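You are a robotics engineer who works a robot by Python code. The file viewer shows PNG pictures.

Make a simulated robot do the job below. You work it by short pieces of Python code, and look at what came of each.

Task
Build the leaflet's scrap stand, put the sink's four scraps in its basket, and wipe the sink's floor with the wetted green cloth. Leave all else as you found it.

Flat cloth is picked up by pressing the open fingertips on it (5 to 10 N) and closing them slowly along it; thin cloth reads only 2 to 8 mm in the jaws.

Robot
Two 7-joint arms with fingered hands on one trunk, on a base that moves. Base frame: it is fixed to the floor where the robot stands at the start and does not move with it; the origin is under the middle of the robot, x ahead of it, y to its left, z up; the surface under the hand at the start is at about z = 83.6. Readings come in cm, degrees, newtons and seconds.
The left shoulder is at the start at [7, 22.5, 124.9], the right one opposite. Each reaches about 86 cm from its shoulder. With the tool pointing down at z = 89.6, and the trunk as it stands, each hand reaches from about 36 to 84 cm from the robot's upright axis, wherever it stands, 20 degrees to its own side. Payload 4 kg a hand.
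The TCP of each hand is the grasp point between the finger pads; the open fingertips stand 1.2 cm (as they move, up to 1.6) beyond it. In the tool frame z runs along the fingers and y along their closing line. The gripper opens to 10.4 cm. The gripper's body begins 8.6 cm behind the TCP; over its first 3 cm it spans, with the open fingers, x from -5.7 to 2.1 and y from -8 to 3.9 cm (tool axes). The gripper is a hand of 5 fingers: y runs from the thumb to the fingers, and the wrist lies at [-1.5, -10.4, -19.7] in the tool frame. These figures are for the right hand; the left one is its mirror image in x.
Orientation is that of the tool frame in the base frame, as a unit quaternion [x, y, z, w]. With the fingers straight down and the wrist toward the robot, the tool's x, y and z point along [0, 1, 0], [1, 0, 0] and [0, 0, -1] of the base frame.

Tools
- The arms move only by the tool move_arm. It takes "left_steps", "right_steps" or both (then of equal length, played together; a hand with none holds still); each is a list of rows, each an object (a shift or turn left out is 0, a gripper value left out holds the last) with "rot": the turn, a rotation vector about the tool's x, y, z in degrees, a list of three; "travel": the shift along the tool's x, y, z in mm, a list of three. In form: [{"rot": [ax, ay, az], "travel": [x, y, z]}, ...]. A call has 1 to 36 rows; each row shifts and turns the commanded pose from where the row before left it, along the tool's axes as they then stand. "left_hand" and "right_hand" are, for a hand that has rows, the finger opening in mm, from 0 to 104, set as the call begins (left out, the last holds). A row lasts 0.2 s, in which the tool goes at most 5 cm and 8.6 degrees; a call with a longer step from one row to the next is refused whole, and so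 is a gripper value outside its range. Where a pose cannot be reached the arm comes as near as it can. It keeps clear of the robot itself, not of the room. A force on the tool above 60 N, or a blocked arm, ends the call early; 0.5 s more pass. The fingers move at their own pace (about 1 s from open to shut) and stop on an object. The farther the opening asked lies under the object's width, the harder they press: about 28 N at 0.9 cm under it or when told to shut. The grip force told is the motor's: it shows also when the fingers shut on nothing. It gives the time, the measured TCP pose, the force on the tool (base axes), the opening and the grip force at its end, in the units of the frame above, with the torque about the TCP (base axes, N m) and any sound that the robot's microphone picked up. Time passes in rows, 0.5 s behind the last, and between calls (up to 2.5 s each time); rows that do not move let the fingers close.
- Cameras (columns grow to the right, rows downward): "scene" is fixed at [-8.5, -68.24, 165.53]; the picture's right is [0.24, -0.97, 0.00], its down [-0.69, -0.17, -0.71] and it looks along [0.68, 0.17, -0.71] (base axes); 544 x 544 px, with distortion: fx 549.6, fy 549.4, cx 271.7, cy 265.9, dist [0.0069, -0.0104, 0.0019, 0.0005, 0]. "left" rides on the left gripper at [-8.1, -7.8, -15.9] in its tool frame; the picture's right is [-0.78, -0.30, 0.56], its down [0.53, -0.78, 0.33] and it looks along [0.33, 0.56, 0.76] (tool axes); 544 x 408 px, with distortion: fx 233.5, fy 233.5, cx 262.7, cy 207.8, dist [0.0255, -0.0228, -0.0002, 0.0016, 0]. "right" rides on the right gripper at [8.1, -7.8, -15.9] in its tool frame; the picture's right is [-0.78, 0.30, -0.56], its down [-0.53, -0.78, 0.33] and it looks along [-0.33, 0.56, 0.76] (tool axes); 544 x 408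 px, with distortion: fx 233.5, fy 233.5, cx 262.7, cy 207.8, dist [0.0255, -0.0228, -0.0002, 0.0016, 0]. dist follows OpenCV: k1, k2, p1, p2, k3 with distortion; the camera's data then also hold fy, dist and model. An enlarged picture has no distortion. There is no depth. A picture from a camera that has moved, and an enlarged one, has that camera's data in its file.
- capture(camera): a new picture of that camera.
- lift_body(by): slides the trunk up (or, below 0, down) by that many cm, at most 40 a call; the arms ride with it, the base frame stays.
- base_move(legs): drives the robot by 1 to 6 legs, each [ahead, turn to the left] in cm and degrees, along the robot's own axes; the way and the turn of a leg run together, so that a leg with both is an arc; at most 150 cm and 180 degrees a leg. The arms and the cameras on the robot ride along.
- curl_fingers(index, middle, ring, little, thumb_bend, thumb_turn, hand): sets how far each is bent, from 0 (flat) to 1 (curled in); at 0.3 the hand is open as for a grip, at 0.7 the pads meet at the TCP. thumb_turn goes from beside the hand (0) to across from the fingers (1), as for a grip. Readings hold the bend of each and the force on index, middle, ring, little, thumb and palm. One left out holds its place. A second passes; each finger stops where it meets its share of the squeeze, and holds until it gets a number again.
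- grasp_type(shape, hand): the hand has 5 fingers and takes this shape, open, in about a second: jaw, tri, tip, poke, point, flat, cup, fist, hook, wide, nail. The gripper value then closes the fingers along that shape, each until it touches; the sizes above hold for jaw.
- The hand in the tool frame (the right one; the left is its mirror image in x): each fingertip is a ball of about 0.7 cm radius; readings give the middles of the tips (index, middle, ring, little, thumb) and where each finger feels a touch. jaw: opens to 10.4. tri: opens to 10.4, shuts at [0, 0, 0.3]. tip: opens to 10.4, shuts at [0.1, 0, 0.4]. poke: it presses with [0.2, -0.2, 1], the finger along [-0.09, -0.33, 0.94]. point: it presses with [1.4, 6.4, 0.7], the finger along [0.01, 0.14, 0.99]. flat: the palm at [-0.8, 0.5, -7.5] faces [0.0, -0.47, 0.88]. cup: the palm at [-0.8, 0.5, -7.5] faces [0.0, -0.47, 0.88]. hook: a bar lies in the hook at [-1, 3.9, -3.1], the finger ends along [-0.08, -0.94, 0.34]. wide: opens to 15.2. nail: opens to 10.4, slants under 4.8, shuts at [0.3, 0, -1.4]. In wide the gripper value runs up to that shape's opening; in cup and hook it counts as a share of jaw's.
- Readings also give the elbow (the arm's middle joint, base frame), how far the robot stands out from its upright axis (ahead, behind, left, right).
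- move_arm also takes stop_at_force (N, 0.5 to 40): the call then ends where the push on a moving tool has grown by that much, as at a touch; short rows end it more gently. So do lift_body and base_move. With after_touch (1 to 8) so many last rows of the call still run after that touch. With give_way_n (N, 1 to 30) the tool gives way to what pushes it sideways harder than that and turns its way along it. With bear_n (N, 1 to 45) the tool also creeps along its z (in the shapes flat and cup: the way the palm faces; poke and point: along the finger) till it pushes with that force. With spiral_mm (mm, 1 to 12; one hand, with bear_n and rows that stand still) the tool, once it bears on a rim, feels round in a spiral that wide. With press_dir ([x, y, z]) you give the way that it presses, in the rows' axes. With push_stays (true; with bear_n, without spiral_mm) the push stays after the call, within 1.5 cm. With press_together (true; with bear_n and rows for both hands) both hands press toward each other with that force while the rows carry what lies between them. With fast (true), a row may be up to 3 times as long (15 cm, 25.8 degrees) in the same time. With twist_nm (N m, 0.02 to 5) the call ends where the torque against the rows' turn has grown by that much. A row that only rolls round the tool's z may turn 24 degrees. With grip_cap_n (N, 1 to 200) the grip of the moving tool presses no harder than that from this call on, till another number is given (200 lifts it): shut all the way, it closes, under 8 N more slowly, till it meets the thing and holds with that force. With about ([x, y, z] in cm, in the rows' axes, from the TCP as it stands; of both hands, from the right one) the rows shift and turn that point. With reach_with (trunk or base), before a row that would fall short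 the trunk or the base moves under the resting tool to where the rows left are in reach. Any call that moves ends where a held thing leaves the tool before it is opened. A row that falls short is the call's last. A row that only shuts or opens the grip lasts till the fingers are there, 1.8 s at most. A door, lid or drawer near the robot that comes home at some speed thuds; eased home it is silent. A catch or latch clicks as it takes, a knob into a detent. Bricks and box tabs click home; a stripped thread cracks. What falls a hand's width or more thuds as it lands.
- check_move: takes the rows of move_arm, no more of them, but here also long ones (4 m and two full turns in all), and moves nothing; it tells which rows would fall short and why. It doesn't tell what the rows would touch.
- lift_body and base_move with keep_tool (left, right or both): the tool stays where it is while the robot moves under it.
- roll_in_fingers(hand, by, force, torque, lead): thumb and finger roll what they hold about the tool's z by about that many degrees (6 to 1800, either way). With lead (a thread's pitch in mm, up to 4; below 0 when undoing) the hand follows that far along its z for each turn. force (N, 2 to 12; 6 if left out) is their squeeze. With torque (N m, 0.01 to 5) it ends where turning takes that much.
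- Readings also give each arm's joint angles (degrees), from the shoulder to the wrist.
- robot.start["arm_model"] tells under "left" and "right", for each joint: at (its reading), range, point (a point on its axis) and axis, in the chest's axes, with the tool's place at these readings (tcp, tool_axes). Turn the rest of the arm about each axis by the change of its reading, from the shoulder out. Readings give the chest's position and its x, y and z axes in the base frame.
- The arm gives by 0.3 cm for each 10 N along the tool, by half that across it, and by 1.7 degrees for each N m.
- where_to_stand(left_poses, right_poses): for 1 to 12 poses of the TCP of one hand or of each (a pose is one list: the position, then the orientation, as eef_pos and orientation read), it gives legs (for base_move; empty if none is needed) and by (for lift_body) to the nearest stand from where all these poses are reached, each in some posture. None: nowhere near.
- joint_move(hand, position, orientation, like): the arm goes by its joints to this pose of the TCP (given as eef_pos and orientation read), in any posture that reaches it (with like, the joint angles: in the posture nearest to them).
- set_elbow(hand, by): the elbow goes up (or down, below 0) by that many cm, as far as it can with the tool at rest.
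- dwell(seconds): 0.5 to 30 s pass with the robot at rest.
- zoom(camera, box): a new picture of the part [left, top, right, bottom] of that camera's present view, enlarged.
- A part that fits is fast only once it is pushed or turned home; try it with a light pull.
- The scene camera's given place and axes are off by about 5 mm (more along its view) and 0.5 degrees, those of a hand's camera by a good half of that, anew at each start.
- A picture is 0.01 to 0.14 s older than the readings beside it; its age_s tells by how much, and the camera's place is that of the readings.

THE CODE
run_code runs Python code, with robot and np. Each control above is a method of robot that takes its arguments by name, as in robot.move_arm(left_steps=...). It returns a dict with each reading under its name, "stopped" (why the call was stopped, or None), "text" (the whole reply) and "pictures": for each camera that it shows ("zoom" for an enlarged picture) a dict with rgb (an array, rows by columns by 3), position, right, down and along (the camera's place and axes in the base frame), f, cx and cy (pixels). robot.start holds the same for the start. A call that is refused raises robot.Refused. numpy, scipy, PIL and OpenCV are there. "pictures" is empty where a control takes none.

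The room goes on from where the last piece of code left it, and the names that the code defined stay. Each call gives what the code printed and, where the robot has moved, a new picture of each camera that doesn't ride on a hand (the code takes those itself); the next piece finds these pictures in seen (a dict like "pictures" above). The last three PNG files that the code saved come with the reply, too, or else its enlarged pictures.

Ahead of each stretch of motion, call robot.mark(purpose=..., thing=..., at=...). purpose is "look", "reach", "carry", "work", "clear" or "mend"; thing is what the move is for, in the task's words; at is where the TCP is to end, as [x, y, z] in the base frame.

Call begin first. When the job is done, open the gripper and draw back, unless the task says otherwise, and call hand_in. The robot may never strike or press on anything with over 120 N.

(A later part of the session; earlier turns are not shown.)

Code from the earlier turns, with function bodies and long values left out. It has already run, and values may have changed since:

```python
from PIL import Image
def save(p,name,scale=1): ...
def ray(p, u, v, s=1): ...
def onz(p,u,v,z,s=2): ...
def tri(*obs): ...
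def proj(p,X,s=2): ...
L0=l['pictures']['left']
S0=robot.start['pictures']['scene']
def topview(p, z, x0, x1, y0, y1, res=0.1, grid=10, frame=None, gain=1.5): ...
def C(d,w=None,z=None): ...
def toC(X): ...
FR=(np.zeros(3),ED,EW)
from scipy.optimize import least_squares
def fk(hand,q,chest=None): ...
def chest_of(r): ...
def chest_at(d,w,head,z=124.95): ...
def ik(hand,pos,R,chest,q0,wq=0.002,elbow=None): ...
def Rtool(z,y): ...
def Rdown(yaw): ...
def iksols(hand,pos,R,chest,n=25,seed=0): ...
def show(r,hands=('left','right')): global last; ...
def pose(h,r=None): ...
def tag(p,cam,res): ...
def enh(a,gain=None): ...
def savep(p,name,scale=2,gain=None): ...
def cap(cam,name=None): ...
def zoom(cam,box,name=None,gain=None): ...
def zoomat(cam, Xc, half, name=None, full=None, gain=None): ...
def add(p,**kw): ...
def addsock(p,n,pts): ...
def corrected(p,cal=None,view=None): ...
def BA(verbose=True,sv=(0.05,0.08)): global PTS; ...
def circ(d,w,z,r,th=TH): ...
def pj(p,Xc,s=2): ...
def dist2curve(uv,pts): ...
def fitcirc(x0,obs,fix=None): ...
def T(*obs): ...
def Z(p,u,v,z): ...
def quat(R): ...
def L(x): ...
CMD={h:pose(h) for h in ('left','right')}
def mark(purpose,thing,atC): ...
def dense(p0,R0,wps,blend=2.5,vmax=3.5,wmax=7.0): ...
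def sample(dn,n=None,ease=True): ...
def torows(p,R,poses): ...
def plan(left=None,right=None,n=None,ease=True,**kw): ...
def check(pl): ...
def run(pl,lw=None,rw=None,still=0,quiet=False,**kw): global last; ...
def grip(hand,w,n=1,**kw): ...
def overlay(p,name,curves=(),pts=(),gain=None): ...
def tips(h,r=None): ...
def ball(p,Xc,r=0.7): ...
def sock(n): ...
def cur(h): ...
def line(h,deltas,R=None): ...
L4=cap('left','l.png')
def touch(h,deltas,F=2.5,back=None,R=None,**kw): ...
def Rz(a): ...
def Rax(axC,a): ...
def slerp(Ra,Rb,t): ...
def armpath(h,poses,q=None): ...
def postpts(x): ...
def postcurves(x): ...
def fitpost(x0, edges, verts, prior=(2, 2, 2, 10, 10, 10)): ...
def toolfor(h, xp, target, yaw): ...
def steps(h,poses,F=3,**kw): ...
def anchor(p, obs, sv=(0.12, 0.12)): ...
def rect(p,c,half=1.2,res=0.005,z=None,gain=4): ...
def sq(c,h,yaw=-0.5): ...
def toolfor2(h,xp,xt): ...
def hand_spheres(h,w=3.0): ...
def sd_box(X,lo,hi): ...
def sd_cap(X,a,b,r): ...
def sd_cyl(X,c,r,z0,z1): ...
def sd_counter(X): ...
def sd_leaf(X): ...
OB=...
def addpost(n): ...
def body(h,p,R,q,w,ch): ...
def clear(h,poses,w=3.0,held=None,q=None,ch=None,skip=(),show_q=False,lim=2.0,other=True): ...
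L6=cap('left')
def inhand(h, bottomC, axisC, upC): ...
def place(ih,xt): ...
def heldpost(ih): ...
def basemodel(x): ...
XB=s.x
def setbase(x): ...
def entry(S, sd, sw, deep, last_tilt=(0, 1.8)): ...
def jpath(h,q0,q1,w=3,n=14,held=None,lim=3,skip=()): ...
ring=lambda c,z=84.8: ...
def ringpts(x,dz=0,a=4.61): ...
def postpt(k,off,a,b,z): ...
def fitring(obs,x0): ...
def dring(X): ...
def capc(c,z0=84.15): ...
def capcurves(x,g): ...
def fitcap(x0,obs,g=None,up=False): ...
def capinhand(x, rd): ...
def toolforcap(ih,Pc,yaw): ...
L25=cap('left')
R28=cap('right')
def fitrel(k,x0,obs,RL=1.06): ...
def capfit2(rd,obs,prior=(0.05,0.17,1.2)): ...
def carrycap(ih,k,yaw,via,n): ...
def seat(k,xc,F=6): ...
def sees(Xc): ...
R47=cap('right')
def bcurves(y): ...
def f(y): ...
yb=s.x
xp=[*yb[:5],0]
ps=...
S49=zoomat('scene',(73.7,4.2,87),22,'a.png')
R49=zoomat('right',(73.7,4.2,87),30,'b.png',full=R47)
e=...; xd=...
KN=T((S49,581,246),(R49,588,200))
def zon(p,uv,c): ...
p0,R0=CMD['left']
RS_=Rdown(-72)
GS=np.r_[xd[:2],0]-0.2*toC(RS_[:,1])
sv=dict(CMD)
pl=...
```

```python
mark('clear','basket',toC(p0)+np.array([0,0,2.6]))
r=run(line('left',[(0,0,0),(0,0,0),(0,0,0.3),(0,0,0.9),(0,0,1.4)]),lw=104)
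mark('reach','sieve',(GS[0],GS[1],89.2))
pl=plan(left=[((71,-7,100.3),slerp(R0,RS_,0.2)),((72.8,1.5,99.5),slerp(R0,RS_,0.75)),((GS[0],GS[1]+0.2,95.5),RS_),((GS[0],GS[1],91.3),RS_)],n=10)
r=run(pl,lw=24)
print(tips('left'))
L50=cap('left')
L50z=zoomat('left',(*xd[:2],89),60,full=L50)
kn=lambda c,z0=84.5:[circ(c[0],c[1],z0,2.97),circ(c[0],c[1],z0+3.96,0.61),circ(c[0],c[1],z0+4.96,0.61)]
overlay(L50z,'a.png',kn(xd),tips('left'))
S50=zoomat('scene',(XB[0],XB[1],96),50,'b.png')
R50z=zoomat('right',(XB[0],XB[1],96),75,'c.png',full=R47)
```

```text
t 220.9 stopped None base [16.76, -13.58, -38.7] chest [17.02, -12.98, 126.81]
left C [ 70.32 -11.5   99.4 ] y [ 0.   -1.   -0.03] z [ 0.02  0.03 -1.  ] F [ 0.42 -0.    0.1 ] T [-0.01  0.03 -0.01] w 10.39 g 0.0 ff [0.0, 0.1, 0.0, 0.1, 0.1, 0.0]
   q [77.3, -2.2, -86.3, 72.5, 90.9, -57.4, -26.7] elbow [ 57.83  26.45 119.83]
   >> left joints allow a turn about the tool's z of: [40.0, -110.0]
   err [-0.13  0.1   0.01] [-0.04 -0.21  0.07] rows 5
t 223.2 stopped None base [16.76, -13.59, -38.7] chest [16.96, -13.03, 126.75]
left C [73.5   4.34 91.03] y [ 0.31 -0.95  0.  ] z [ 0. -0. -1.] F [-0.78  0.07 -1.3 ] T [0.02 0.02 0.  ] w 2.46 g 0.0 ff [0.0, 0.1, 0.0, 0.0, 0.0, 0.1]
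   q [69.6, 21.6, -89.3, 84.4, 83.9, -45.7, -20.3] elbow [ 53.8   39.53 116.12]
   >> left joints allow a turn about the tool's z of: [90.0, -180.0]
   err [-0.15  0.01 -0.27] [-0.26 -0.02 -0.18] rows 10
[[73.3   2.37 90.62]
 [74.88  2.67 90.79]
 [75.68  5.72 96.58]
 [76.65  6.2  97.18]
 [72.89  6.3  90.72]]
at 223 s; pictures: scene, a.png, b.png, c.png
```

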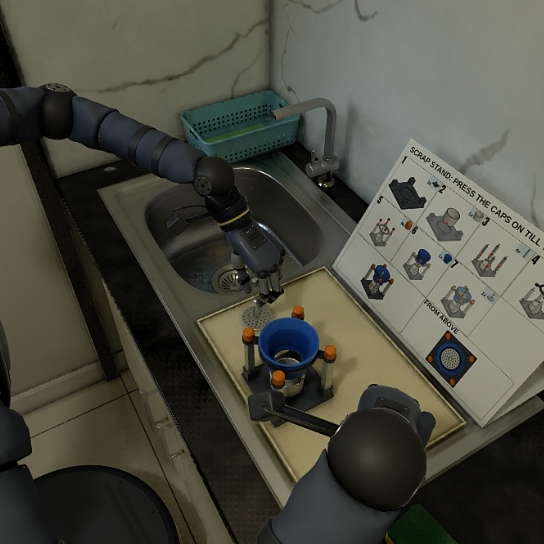

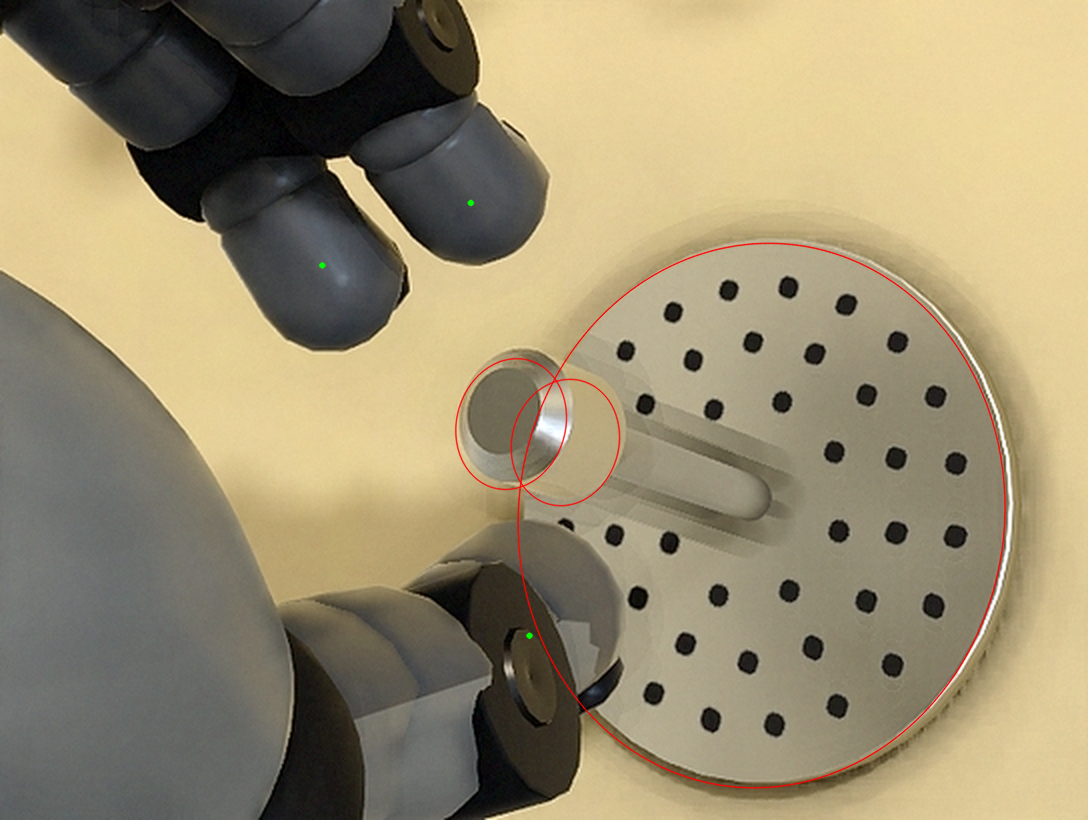

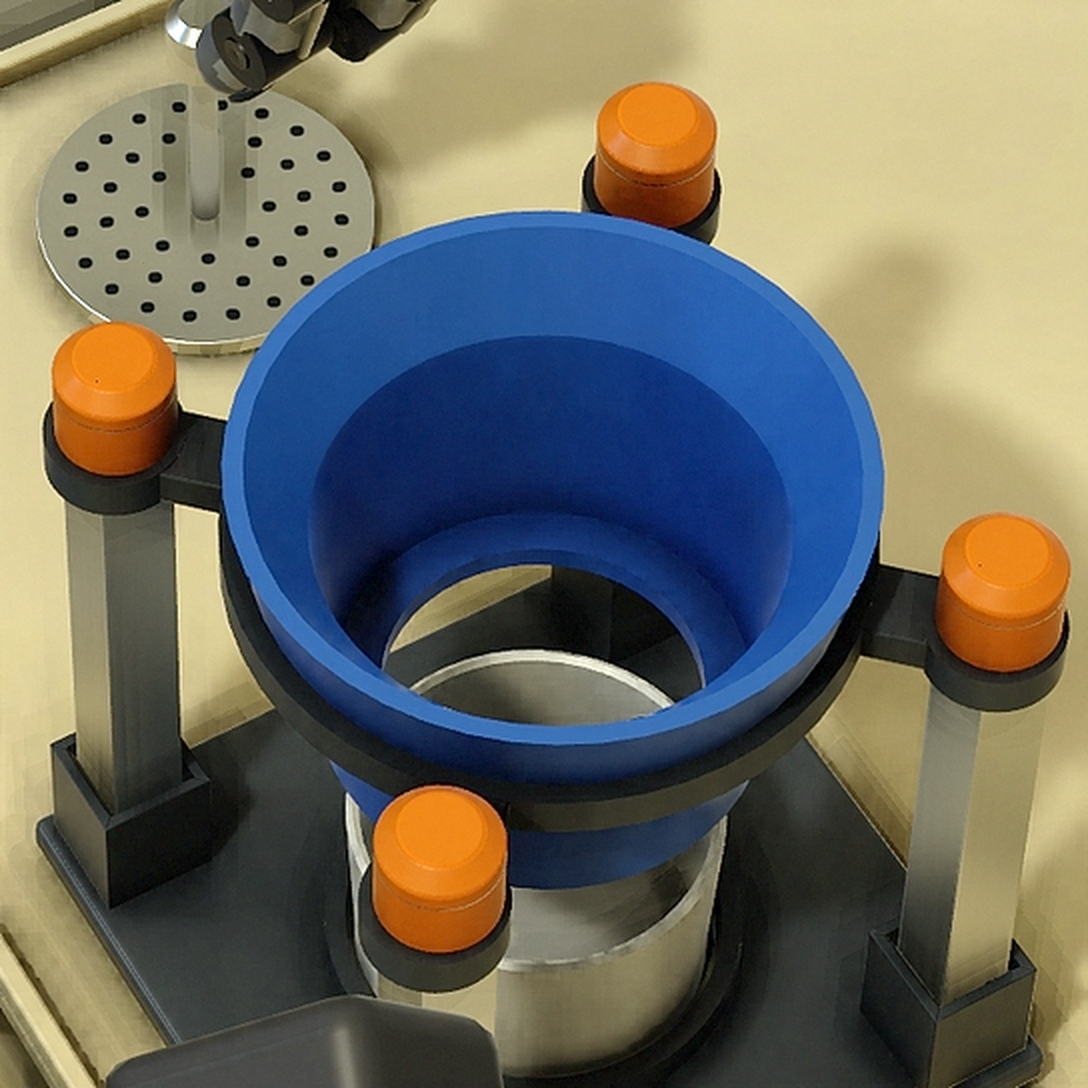

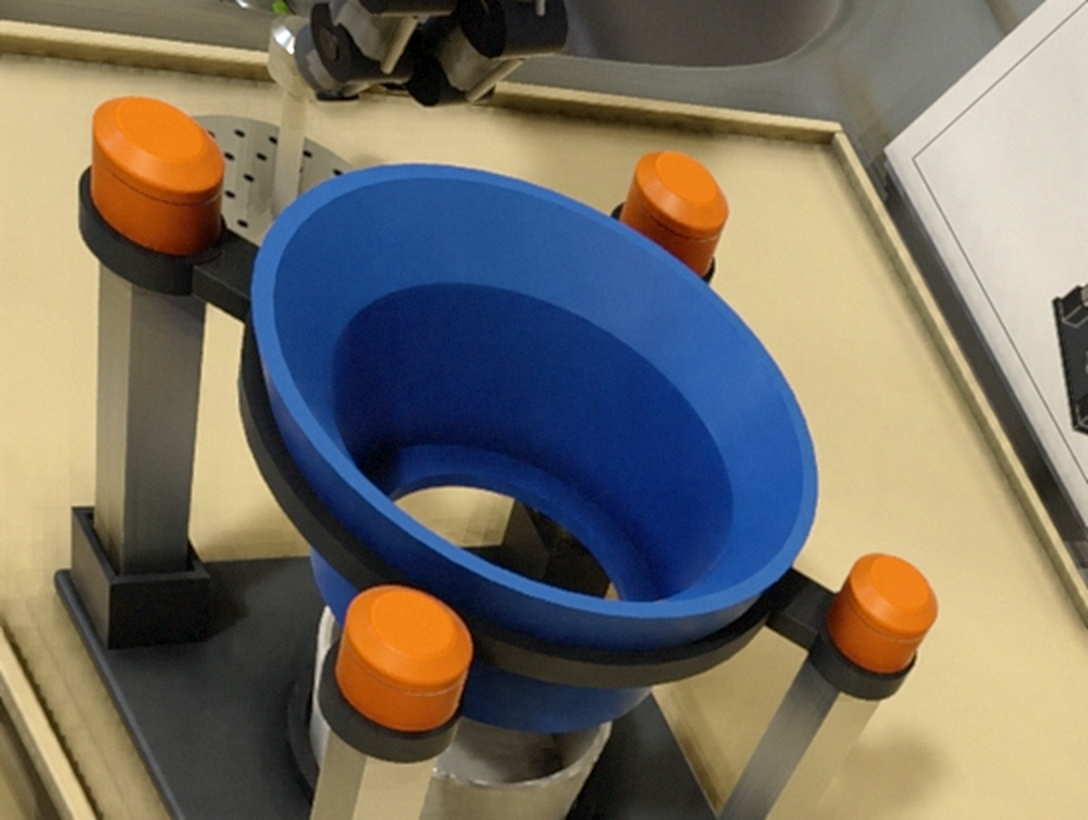

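```python
xb_,e=fitcirc([70.7,-11.45,96.9,4.73],[(S50,[(222,480),(250,365),(340,262),(480,213),(600,214),(750,270),(850,372),(886,490),(850,600),(760,695),(640,740),(520,742),(380,708),(265,610)]),(R50z,[(251,290),(280,210),(400,163),(540,182),(690,270),(790,390),(818,490),(790,570),(700,612),(600,615),(480,583),(350,490),(280,400)])]); print('basket top',xb_,e)
r=touch('left',[(0.1,-0.1,-0.8),(0.02,-0.02,-0.65),(0,0,-0.4)],F=2.5)
if not r['stopped']:
    r=grip('left',0,n=4,grip_cap_n=7)
    print(tips('left'))
    L51=cap('left')
    L51z=zoomat('left',(*xd[:2],88.5),60,full=L51)
    overlay(L51z,'a.png',kn(xd),tips('left'))
    S51=zoomat('scene',(73.7,4.2,87),22,'b.png')
```

```text
basket top [ 70.62 -11.59  97.08   4.72] 4.853291407148229
t 224.5 stopped None base [16.76, -13.58, -38.7] chest [16.96, -13.02, 126.75]
left C [73.74  4.27 89.39] y [ 0.31 -0.95  0.  ] z [ 0. -0. -1.] F [1.13 0.42 0.2 ] T [ 0.04 -0.01  0.02] w 2.41 g 0.1 ff [0.1, 0.0, 0.1, 0.0, 0.0, 0.1]
   q [67.8, 20.6, -89.5, 82.1, 83.6, -44.6, -22.0] elbow [ 53.75  38.93 115.13]
   >> left joints allow a turn about the tool's z of: [80.0, -180.0]
   cmd [73.77  4.22 89.45]
t 226.4 stopped None base [16.76, -13.58, -38.7] chest [16.96, -13.02, 126.75]
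left C [73.74  4.26 89.37] y [ 0.31 -0.95  0.  ] z [ 0. -0. -1.] F [ 0.57 -0.71  0.8 ] T [ 0.01  0.   -0.01] w 0.41 g 5.9 ff [2.9, 1.8, 0.0, 0.0, 4.6, 0.1]
   q [67.8, 20.6, -89.5, 82.1, 83.6, -44.6, -22.0] elbow [ 53.75  38.93 115.13]
   >> left_touch: [[-0.55, 0.5, 0.38], [0.44, 0.53, 0.43], -, -, [-0.01, -0.41, 0.28]]
   >> left joints allow a turn about the tool's z of: [80.0, -180.0]
   err [-0.03  0.05 -0.08] [-0.26 -0.02 -0.18] rows 4
[[73.13  3.09 88.91]
 [74.89  3.74 89.  ]
 [75.97  5.76 95.52]
 [76.93  5.96 96.06]
 [73.39  5.24 89.06]]
at 226 s; pictures: scene, a.png, b.png
```

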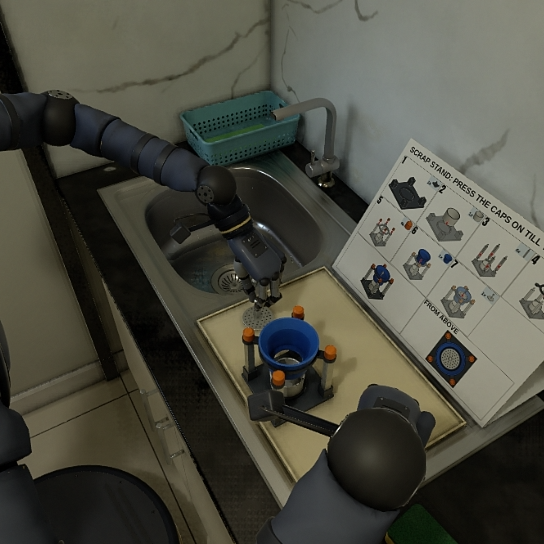

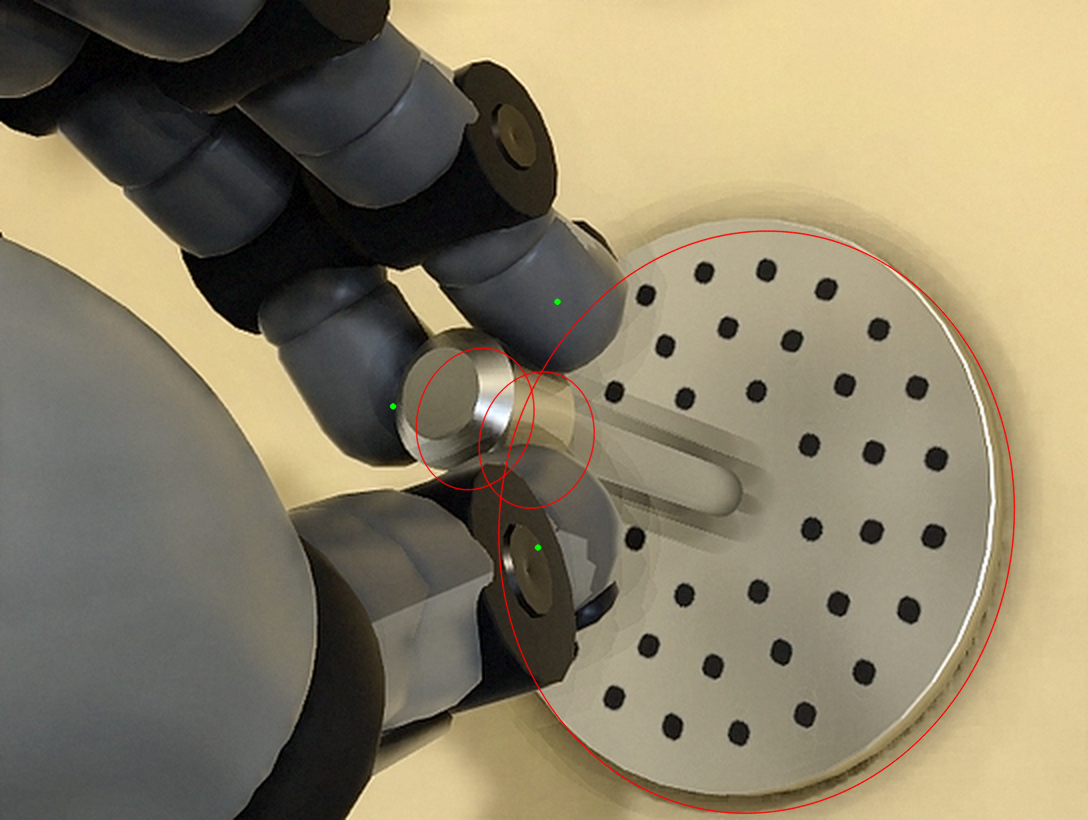

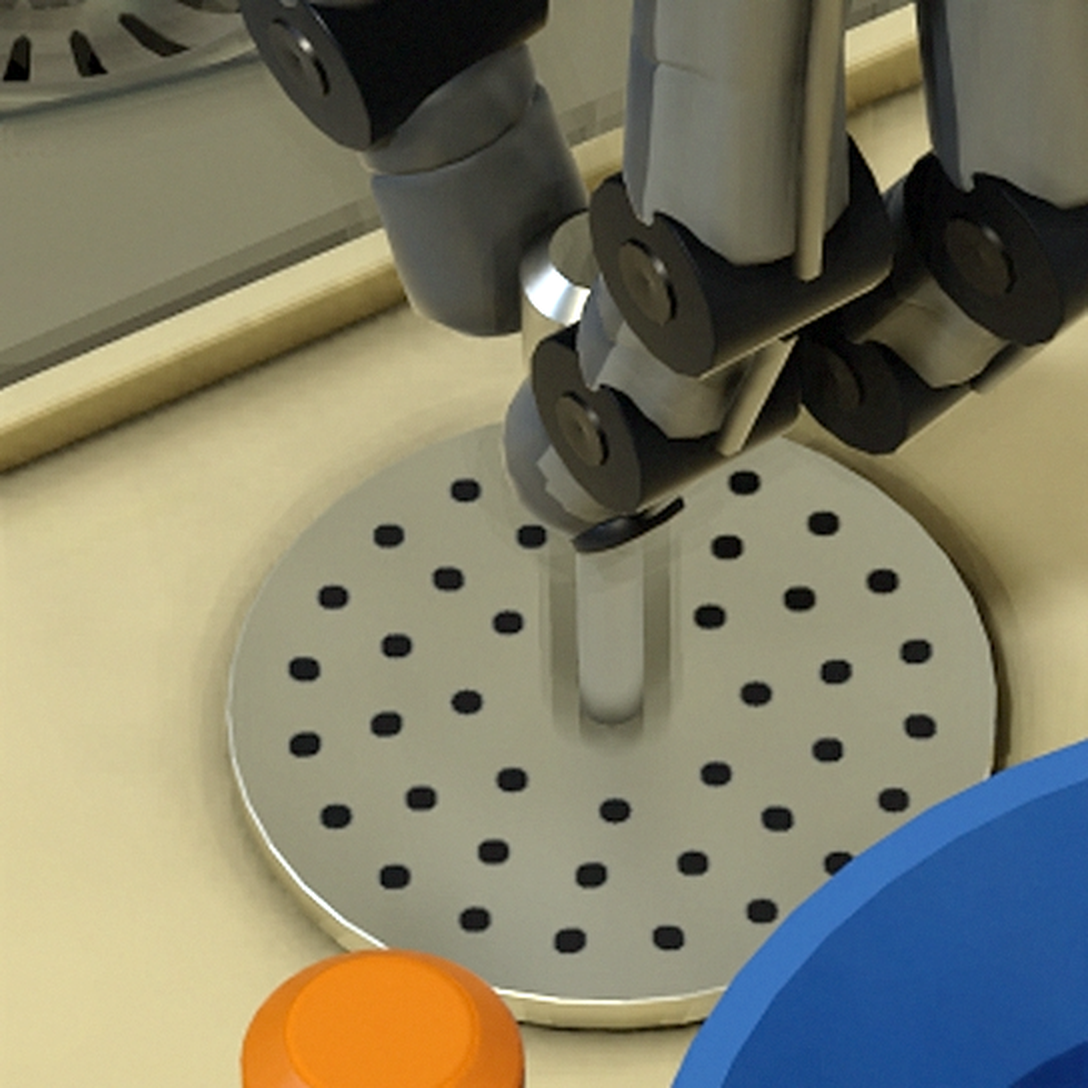

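```python
mark('carry','sieve',(70.65,-11.55,97.2))
r=run(line('left',[(0,0,0),(0,0,0.3),(0,0,0.6),(0,0,1.0)]))
print(tips('left'))
L52=cap('left'); rd52=pose('left')
L52z=zoomat('left',(*xd[:2],90.4),60,'a.png',full=L52)
S52=zoomat('scene',(73.7,4.2,88.5),22,'b.png')
```

```text
t 227.7 stopped None base [16.76, -13.58, -38.7] chest [16.95, -13.01, 126.75]
left C [73.74  4.18 91.23] y [ 0.31 -0.95  0.01] z [ 0.   -0.01 -1.  ] F [-0.07 -0.64 -0.8 ] T [-0.01  0.03  0.03] w 0.43 g 7.0 ff [4.3, 3.4, 0.0, 0.0, 6.1, 0.0]
   q [69.4, 21.4, -88.8, 84.4, 83.5, -46.2, -20.1] elbow [ 54.07  39.69 116.17]
   >> left_touch: [[-0.52, 0.46, 0.38], [0.51, 0.51, 0.34], -, -, [0.04, -0.51, 0.33]]
   >> left joints allow a turn about the tool's z of: [90.0, -180.0]
   err [-0.03 -0.04 -0.12] [-0.29 -0.18 -0.18] rows 4
[[73.24  3.05 90.85]
 [74.86  3.64 90.88]
 [75.94  5.46 97.87]
 [77.12  5.76 98.33]
 [73.39  5.16 90.91]]
at 228 s; pictures: scene, a.png, b.png
```

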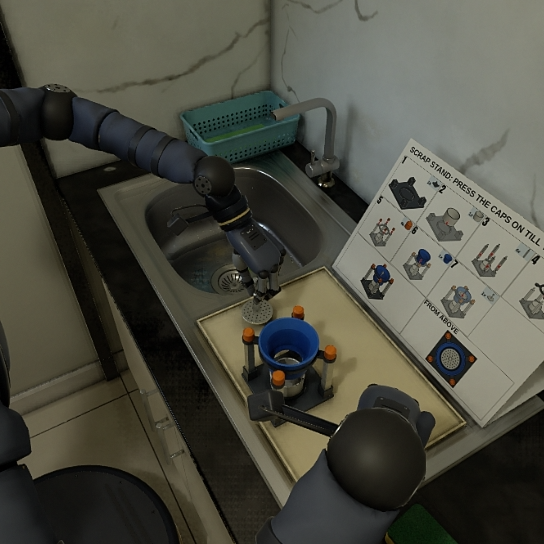

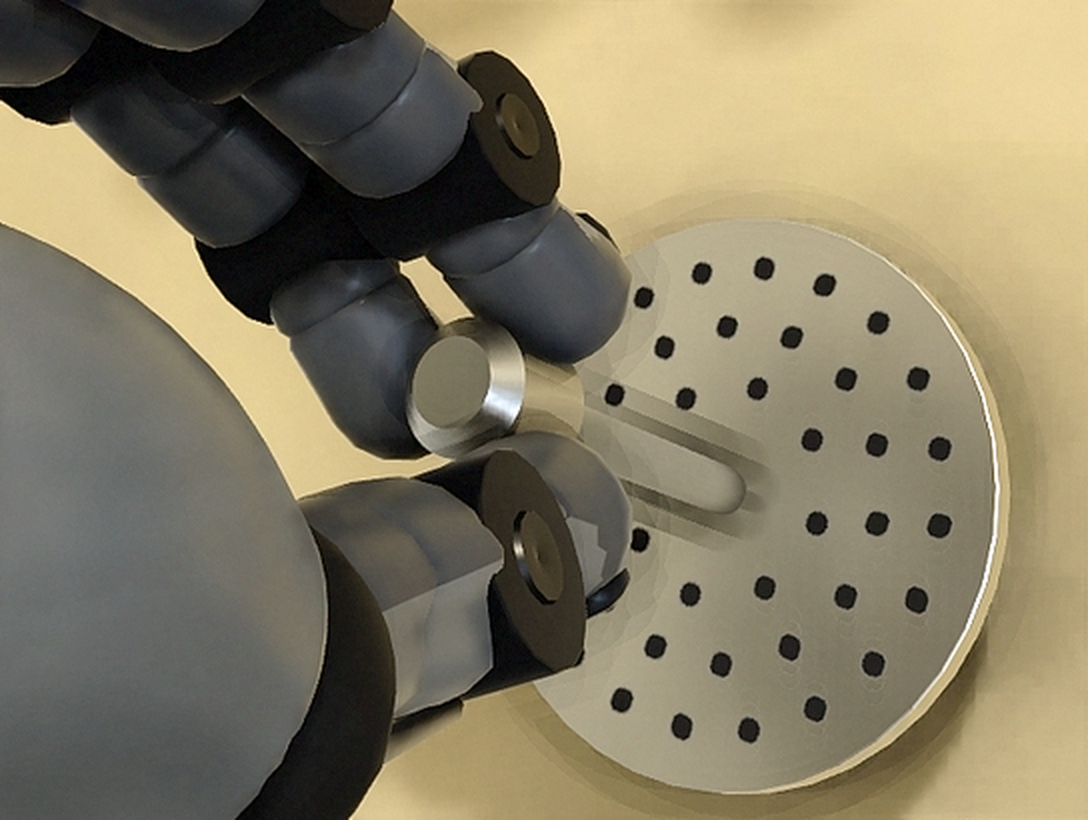

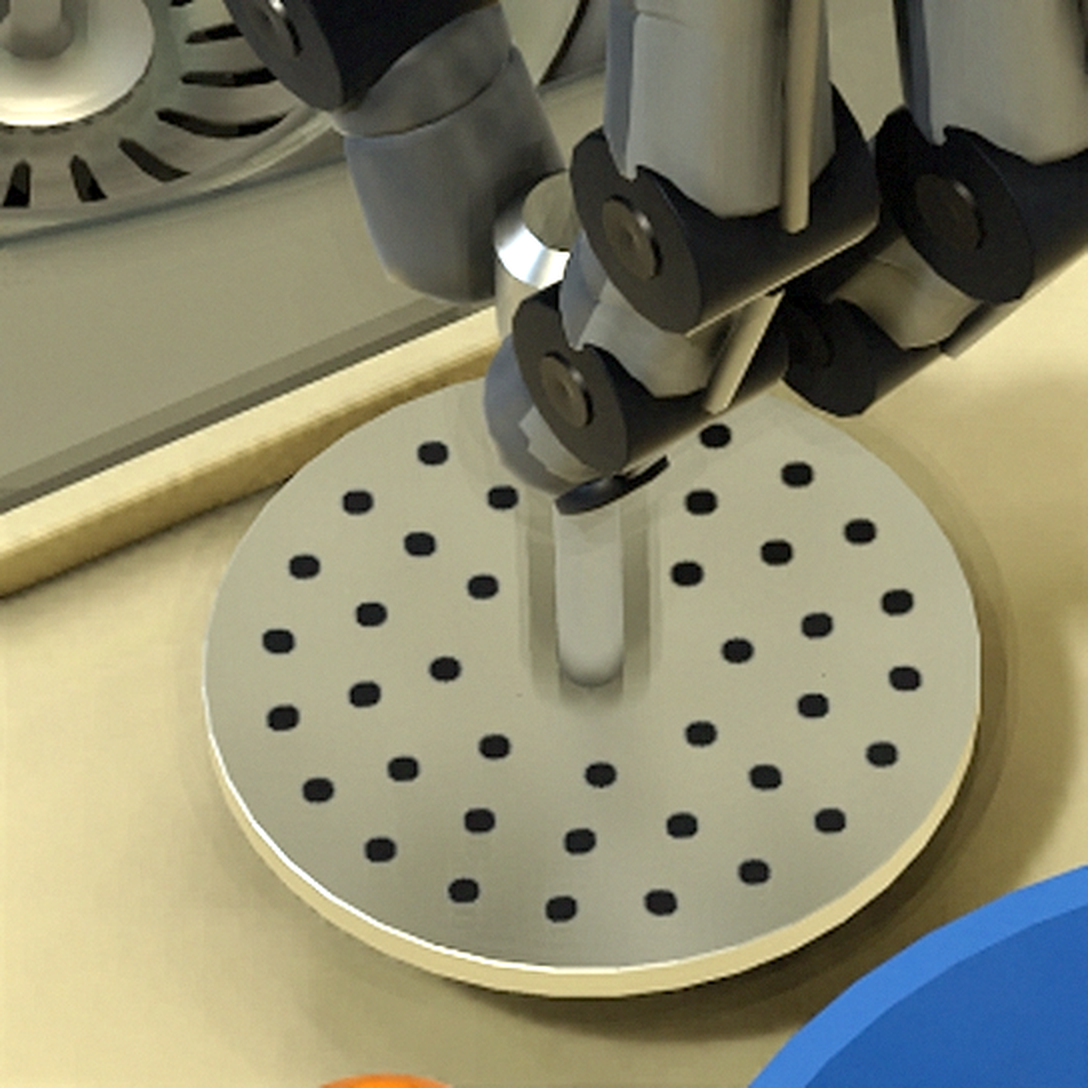

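```python
p0,R0=CMD['left']; RS2=Rdown(-75)
pl=plan(left=[((73.7,3.7,98),R0),((73.2,1.5,103),R0),((72,-4.5,104.3),slerp(R0,RS2,0.6)),((70.7,-10.5,103.9),RS2),((70.55,-11.4,102.5),RS2)],n=14)
helds=[[2.8*np.cos(a),2.8*np.sin(a),5.0,0.2] for a in np.arange(0,6.28,0.5)]
clear('left',pl['left'][:-1],w=0.5,held=helds,show_q=4,lim=2.5,skip=('sieve',))
r=run(pl)
L53=cap('left')
L53z=zoomat('left',(XB[0],XB[1],98.5),80,'a.png',full=L53)
S53=zoomat('scene',(XB[0],XB[1],97),40,'b.png')
R53z=zoomat('right',(XB[0],XB[1],97),60,'c.png',full=R47)
```

```text
0 [73.8  4.2 92. ] [ 70.  21. -88.  84.  84. -47. -20.] 0.0 0.0 elb [ 54.  39. 116.]
4 [ 73.5   2.7 100.2] [ 78.  21. -85.  89.  87. -54. -13.] 0.0 0.0 elb [ 55.  39. 120.]
8 [ 72.1  -3.8 104.1] [ 82.  12. -85.  87.  86. -56.  -7.] 0.0 0.0 elb [ 57.  35. 122.]
12 [ 70.6 -11.1 102.9] [ 82.   1. -87.  81.  83. -55.  -3.] 0.0 0.0 elb [ 58.  28. 122.]
clearances<2.5: {('ring', 'held'): (1.7, 10), ('basket', 'held'): (1.0, 12), ('postFL', 'held'): (2.5, 10)}
t 230.9 stopped None base [16.76, -13.58, -38.7] chest [16.95, -13.05, 126.8]
left C [ 70.43 -11.33 102.48] y [ 0.26 -0.97  0.  ] z [ 0. -0. -1.] F [-0.   -0.57 -0.5 ] T [0.01 0.04 0.03] w 0.49 g 5.1 ff [3.3, 2.8, 0.0, 0.0, 4.2, 0.1]
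   q [81.4, 0.8, -87.7, 80.6, 82.5, -53.7, -2.5] elbow [ 58.36  28.35 121.97]
   >> left_touch: [[-0.51, 0.5, 0.4], [0.52, 0.4, 0.29], -, -, [-0.01, -0.49, 0.27]]
   >> left joints allow a turn about the tool's z of: [60.0, -100.0]
   err [-0.12  0.07 -0.02] [-0.1  -0.06  0.09] rows 14
at 231 s; pictures: scene, a.png, b.png, c.png
```

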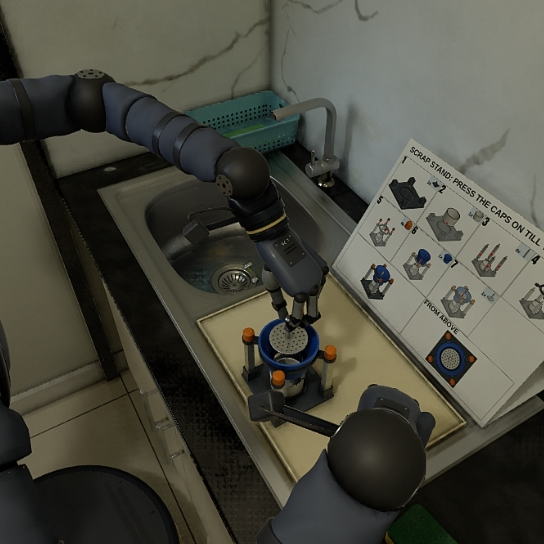

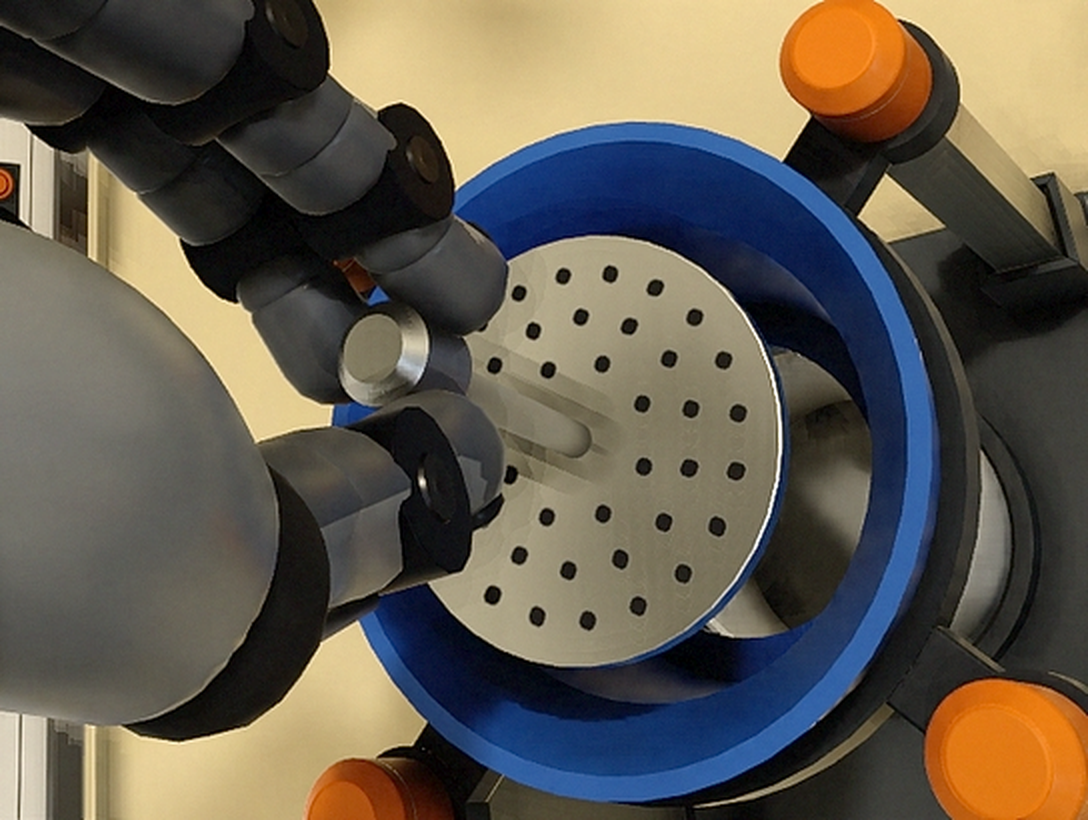

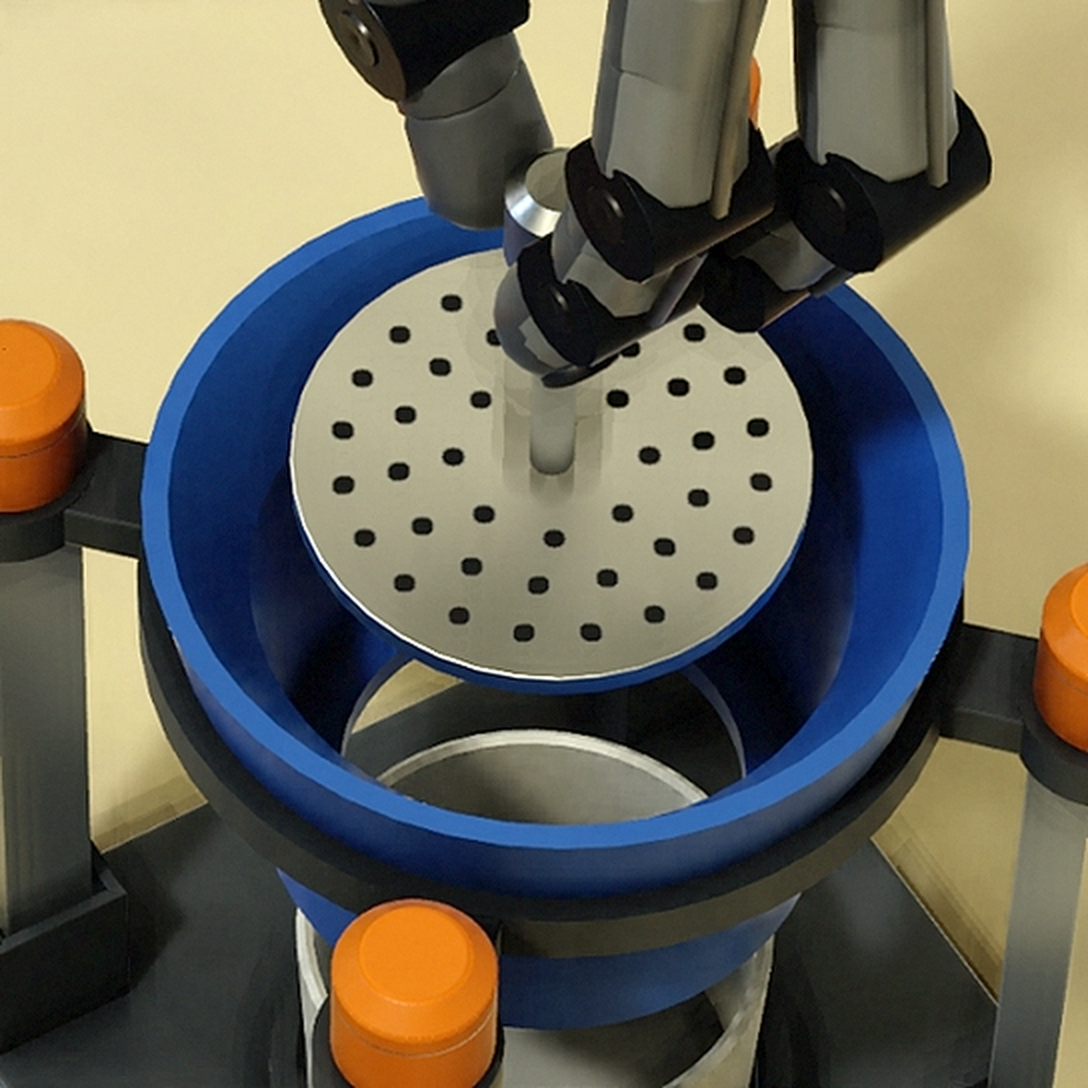

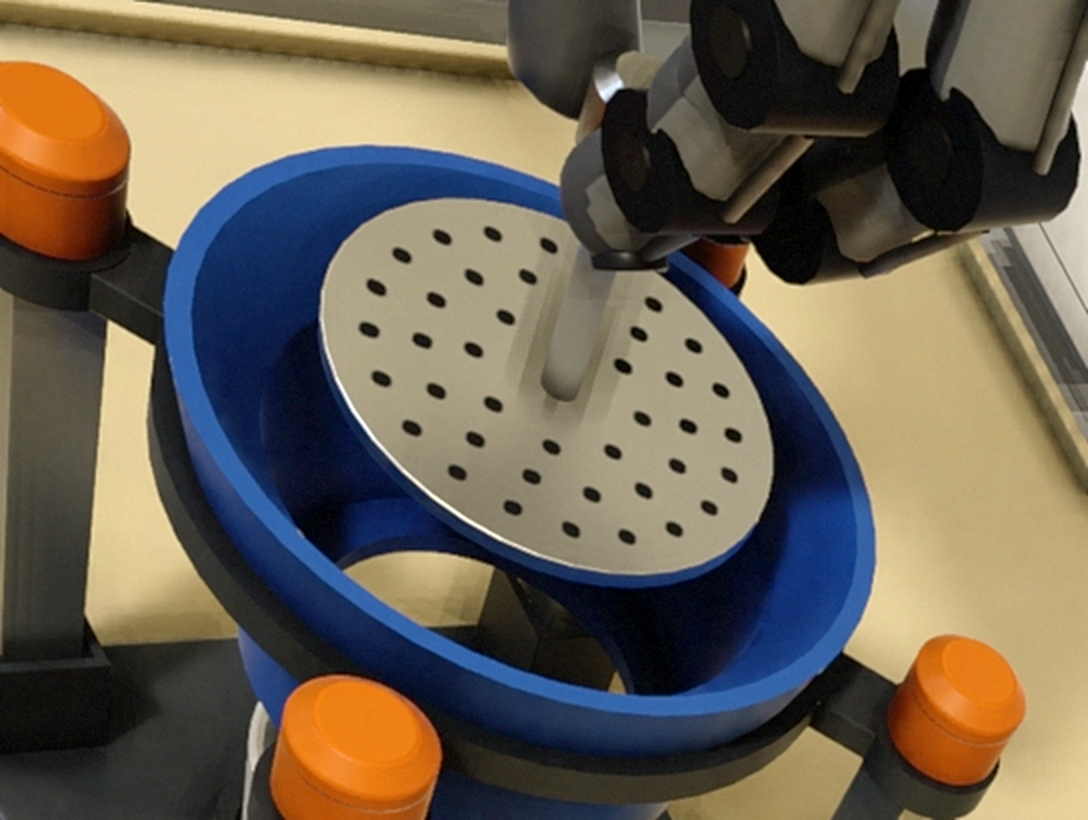

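```python
xs,e=fitcirc([70.6,-11.5,97.6,2.97],[(S53,[(290,455),(320,355),(400,282),(490,249),(320,555),(410,638),(550,677),(690,645),(785,555),(812,455),(775,350)]),(R53z,[(320,300),(360,225),(450,197),(540,212),(340,385),(430,480),(560,560),(660,572),(750,530),(774,455),(740,355)]),(L53z,[(520,255),(600,235),(700,265),(765,345),(780,440),(750,555),(670,640),(560,666),(480,640)])]); print('disc',xs,e)
xb2,e=fitcirc([70.6,-11.5,97.05,4.72],[(S53,[(141,500),(175,370),(280,255),(420,196),(880,310),(950,420),(970,520),(925,670),(790,795),(600,848),(420,838),(260,750),(160,615)]),(R53z,[(165,300),(210,200),(350,146),(500,168),(780,340),(860,470),(872,570),(810,670),(660,713),(500,680),(330,580),(200,430)]),(L53z,[(480,175),(640,122),(790,170),(890,290),(932,440),(900,600),(800,735),(640,802),(500,775),(380,665)])]); print('basket',xb2,e)
dx,dy=xb2[:2]-xs[:2]; print(dx,dy)
r=touch('left',[(dx,dy,-0.7),(0,0,-0.7),(0,0,-0.7),(0,0,-0.7),(0,0,-0.7),(0,0,-0.7),(0,0,-0.5),(0,0,-0.3),(0,0,-0.3),(0,0,-0.25),(0,0,-0.25),(0,0,-0.25)],F=2)
L54=cap('left')
L54z=zoomat('left',(XB[0],XB[1],94),80,'a.png',full=L54)
S54=zoomat('scene',(XB[0],XB[1],96),40,'b.png')
R54z=zoomat('right',(XB[0],XB[1],96),60,'c.png',full=R47)
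```

```text
disc [ 70.66 -11.43  97.77   2.98] 9.633823844270857
basket [ 70.65 -11.56  97.05   4.7 ] 10.22365833521077
-0.01716141371295521 -0.12705147940068962
t 234.2 stopped stopped in row 12 (left hand): the force on the tool changed by as much as was asked; the commanded pose now lies on the row's line, as far along as the tool got base [16.76, -13.59, -38.7] chest [16.96, -13.05, 126.8]
left C [ 70.49 -11.63  96.99] y [ 0.26 -0.97  0.  ] z [ 0. -0. -1.] F [0.14 0.57 0.  ] T [ 0.01 -0.01 -0.05] w 0.44 g 5.3 ff [3.9, 3.4, 0.0, 0.0, 5.1, 0.1]
   q [75.8, 0.1, -90.2, 78.0, 78.6, -49.8, -4.2] elbow [ 57.78  27.64 118.88]
   >> left_touch: [[-0.56, 0.55, 0.41], [0.53, 0.48, 0.37], -, -, [0.0, -0.42, 0.28]]
   >> left joints allow a turn about the tool's z of: [60.0, -100.0]
   >> stopped in row 12 (left hand): the force on the tool changed by as much as was asked; the commanded pose now lies on the row's line, as far along as the tool got
   cmd [ 70.53 -11.53  96.99]
at 234 s; pictures: scene, a.png, b.png, c.png
```

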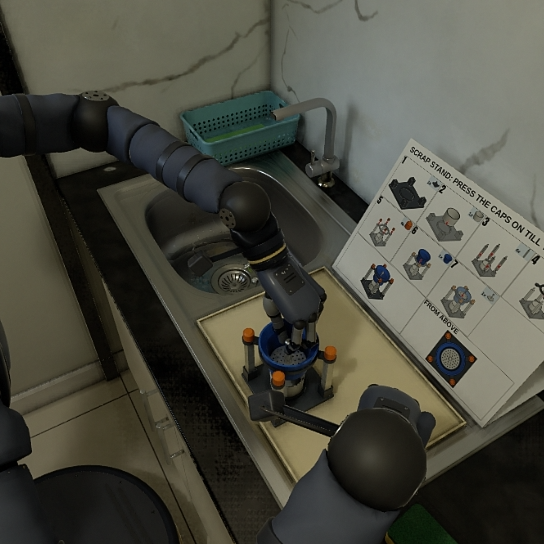

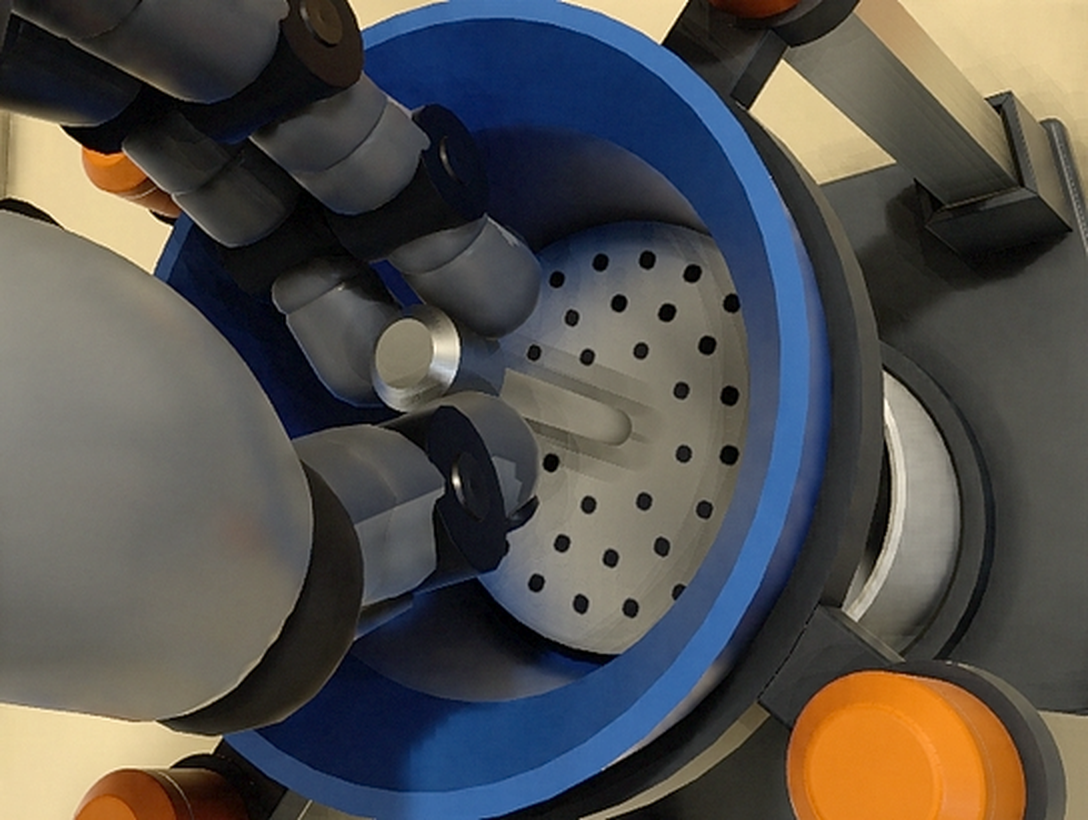

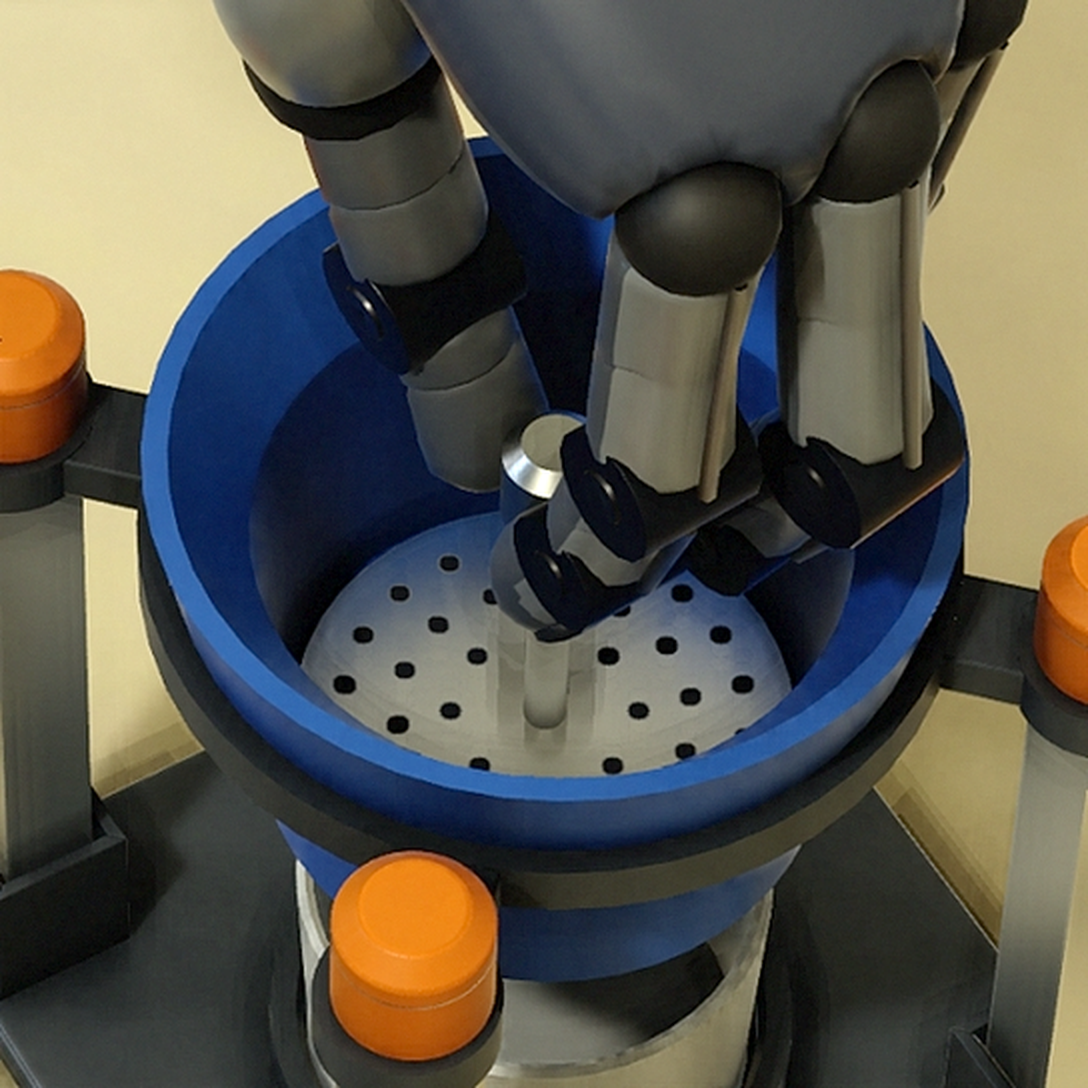

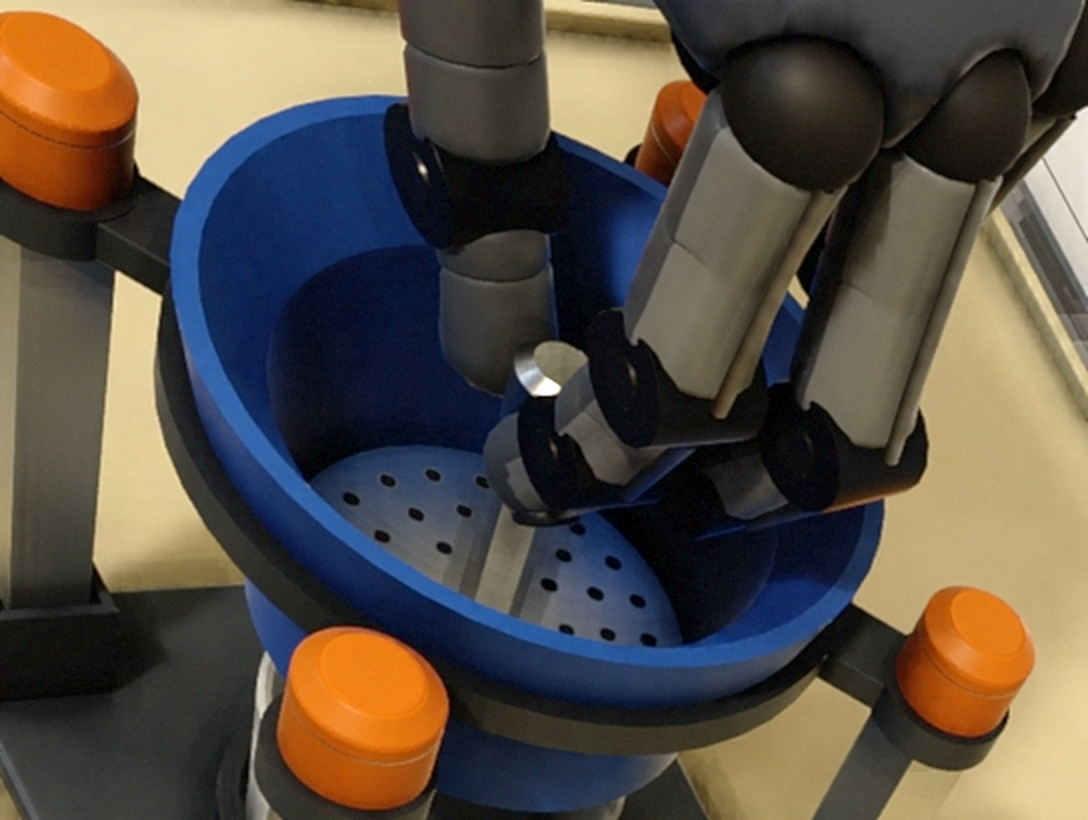

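```python
OB['sieve']=lambda X:sd_cap(X,(70.65,-11.55,92),(70.65,-11.55,96.9),0.6)
OB['basket']=lambda X:sd_cyl(X,[70.65,-11.55],4.73,91,97.1)
tv=topview(corrected(L25),64.5,62,104,10,54,0.045,2,FR,None) if False else None
```

```text
at 234 s; pictures: none, as the robot has not moved
```

```python
ims=[topview(corrected(p),64.5,62,104,10,54,0.08,5,FR,g) for p,g in ((L25,1.2),(L0,1.4),(L4,1.2),(L6,1.2))]
Image.fromarray(np.vstack([np.hstack(ims[:2]),np.hstack(ims[2:])])).save('a.png')
ims=[topview(corrected(p),84,56,114,4,70,0.12,5,FR,g) for p,g in ((L25,1.2),(L0,1.4),(S0,1.5),(R28,1.3))]
Image.fromarray(np.vstack([np.hstack(ims[:2]),np.hstack(ims[2:])])).save('b.png')
```

```text
at 234 s; pictures: a.png, b.png
```

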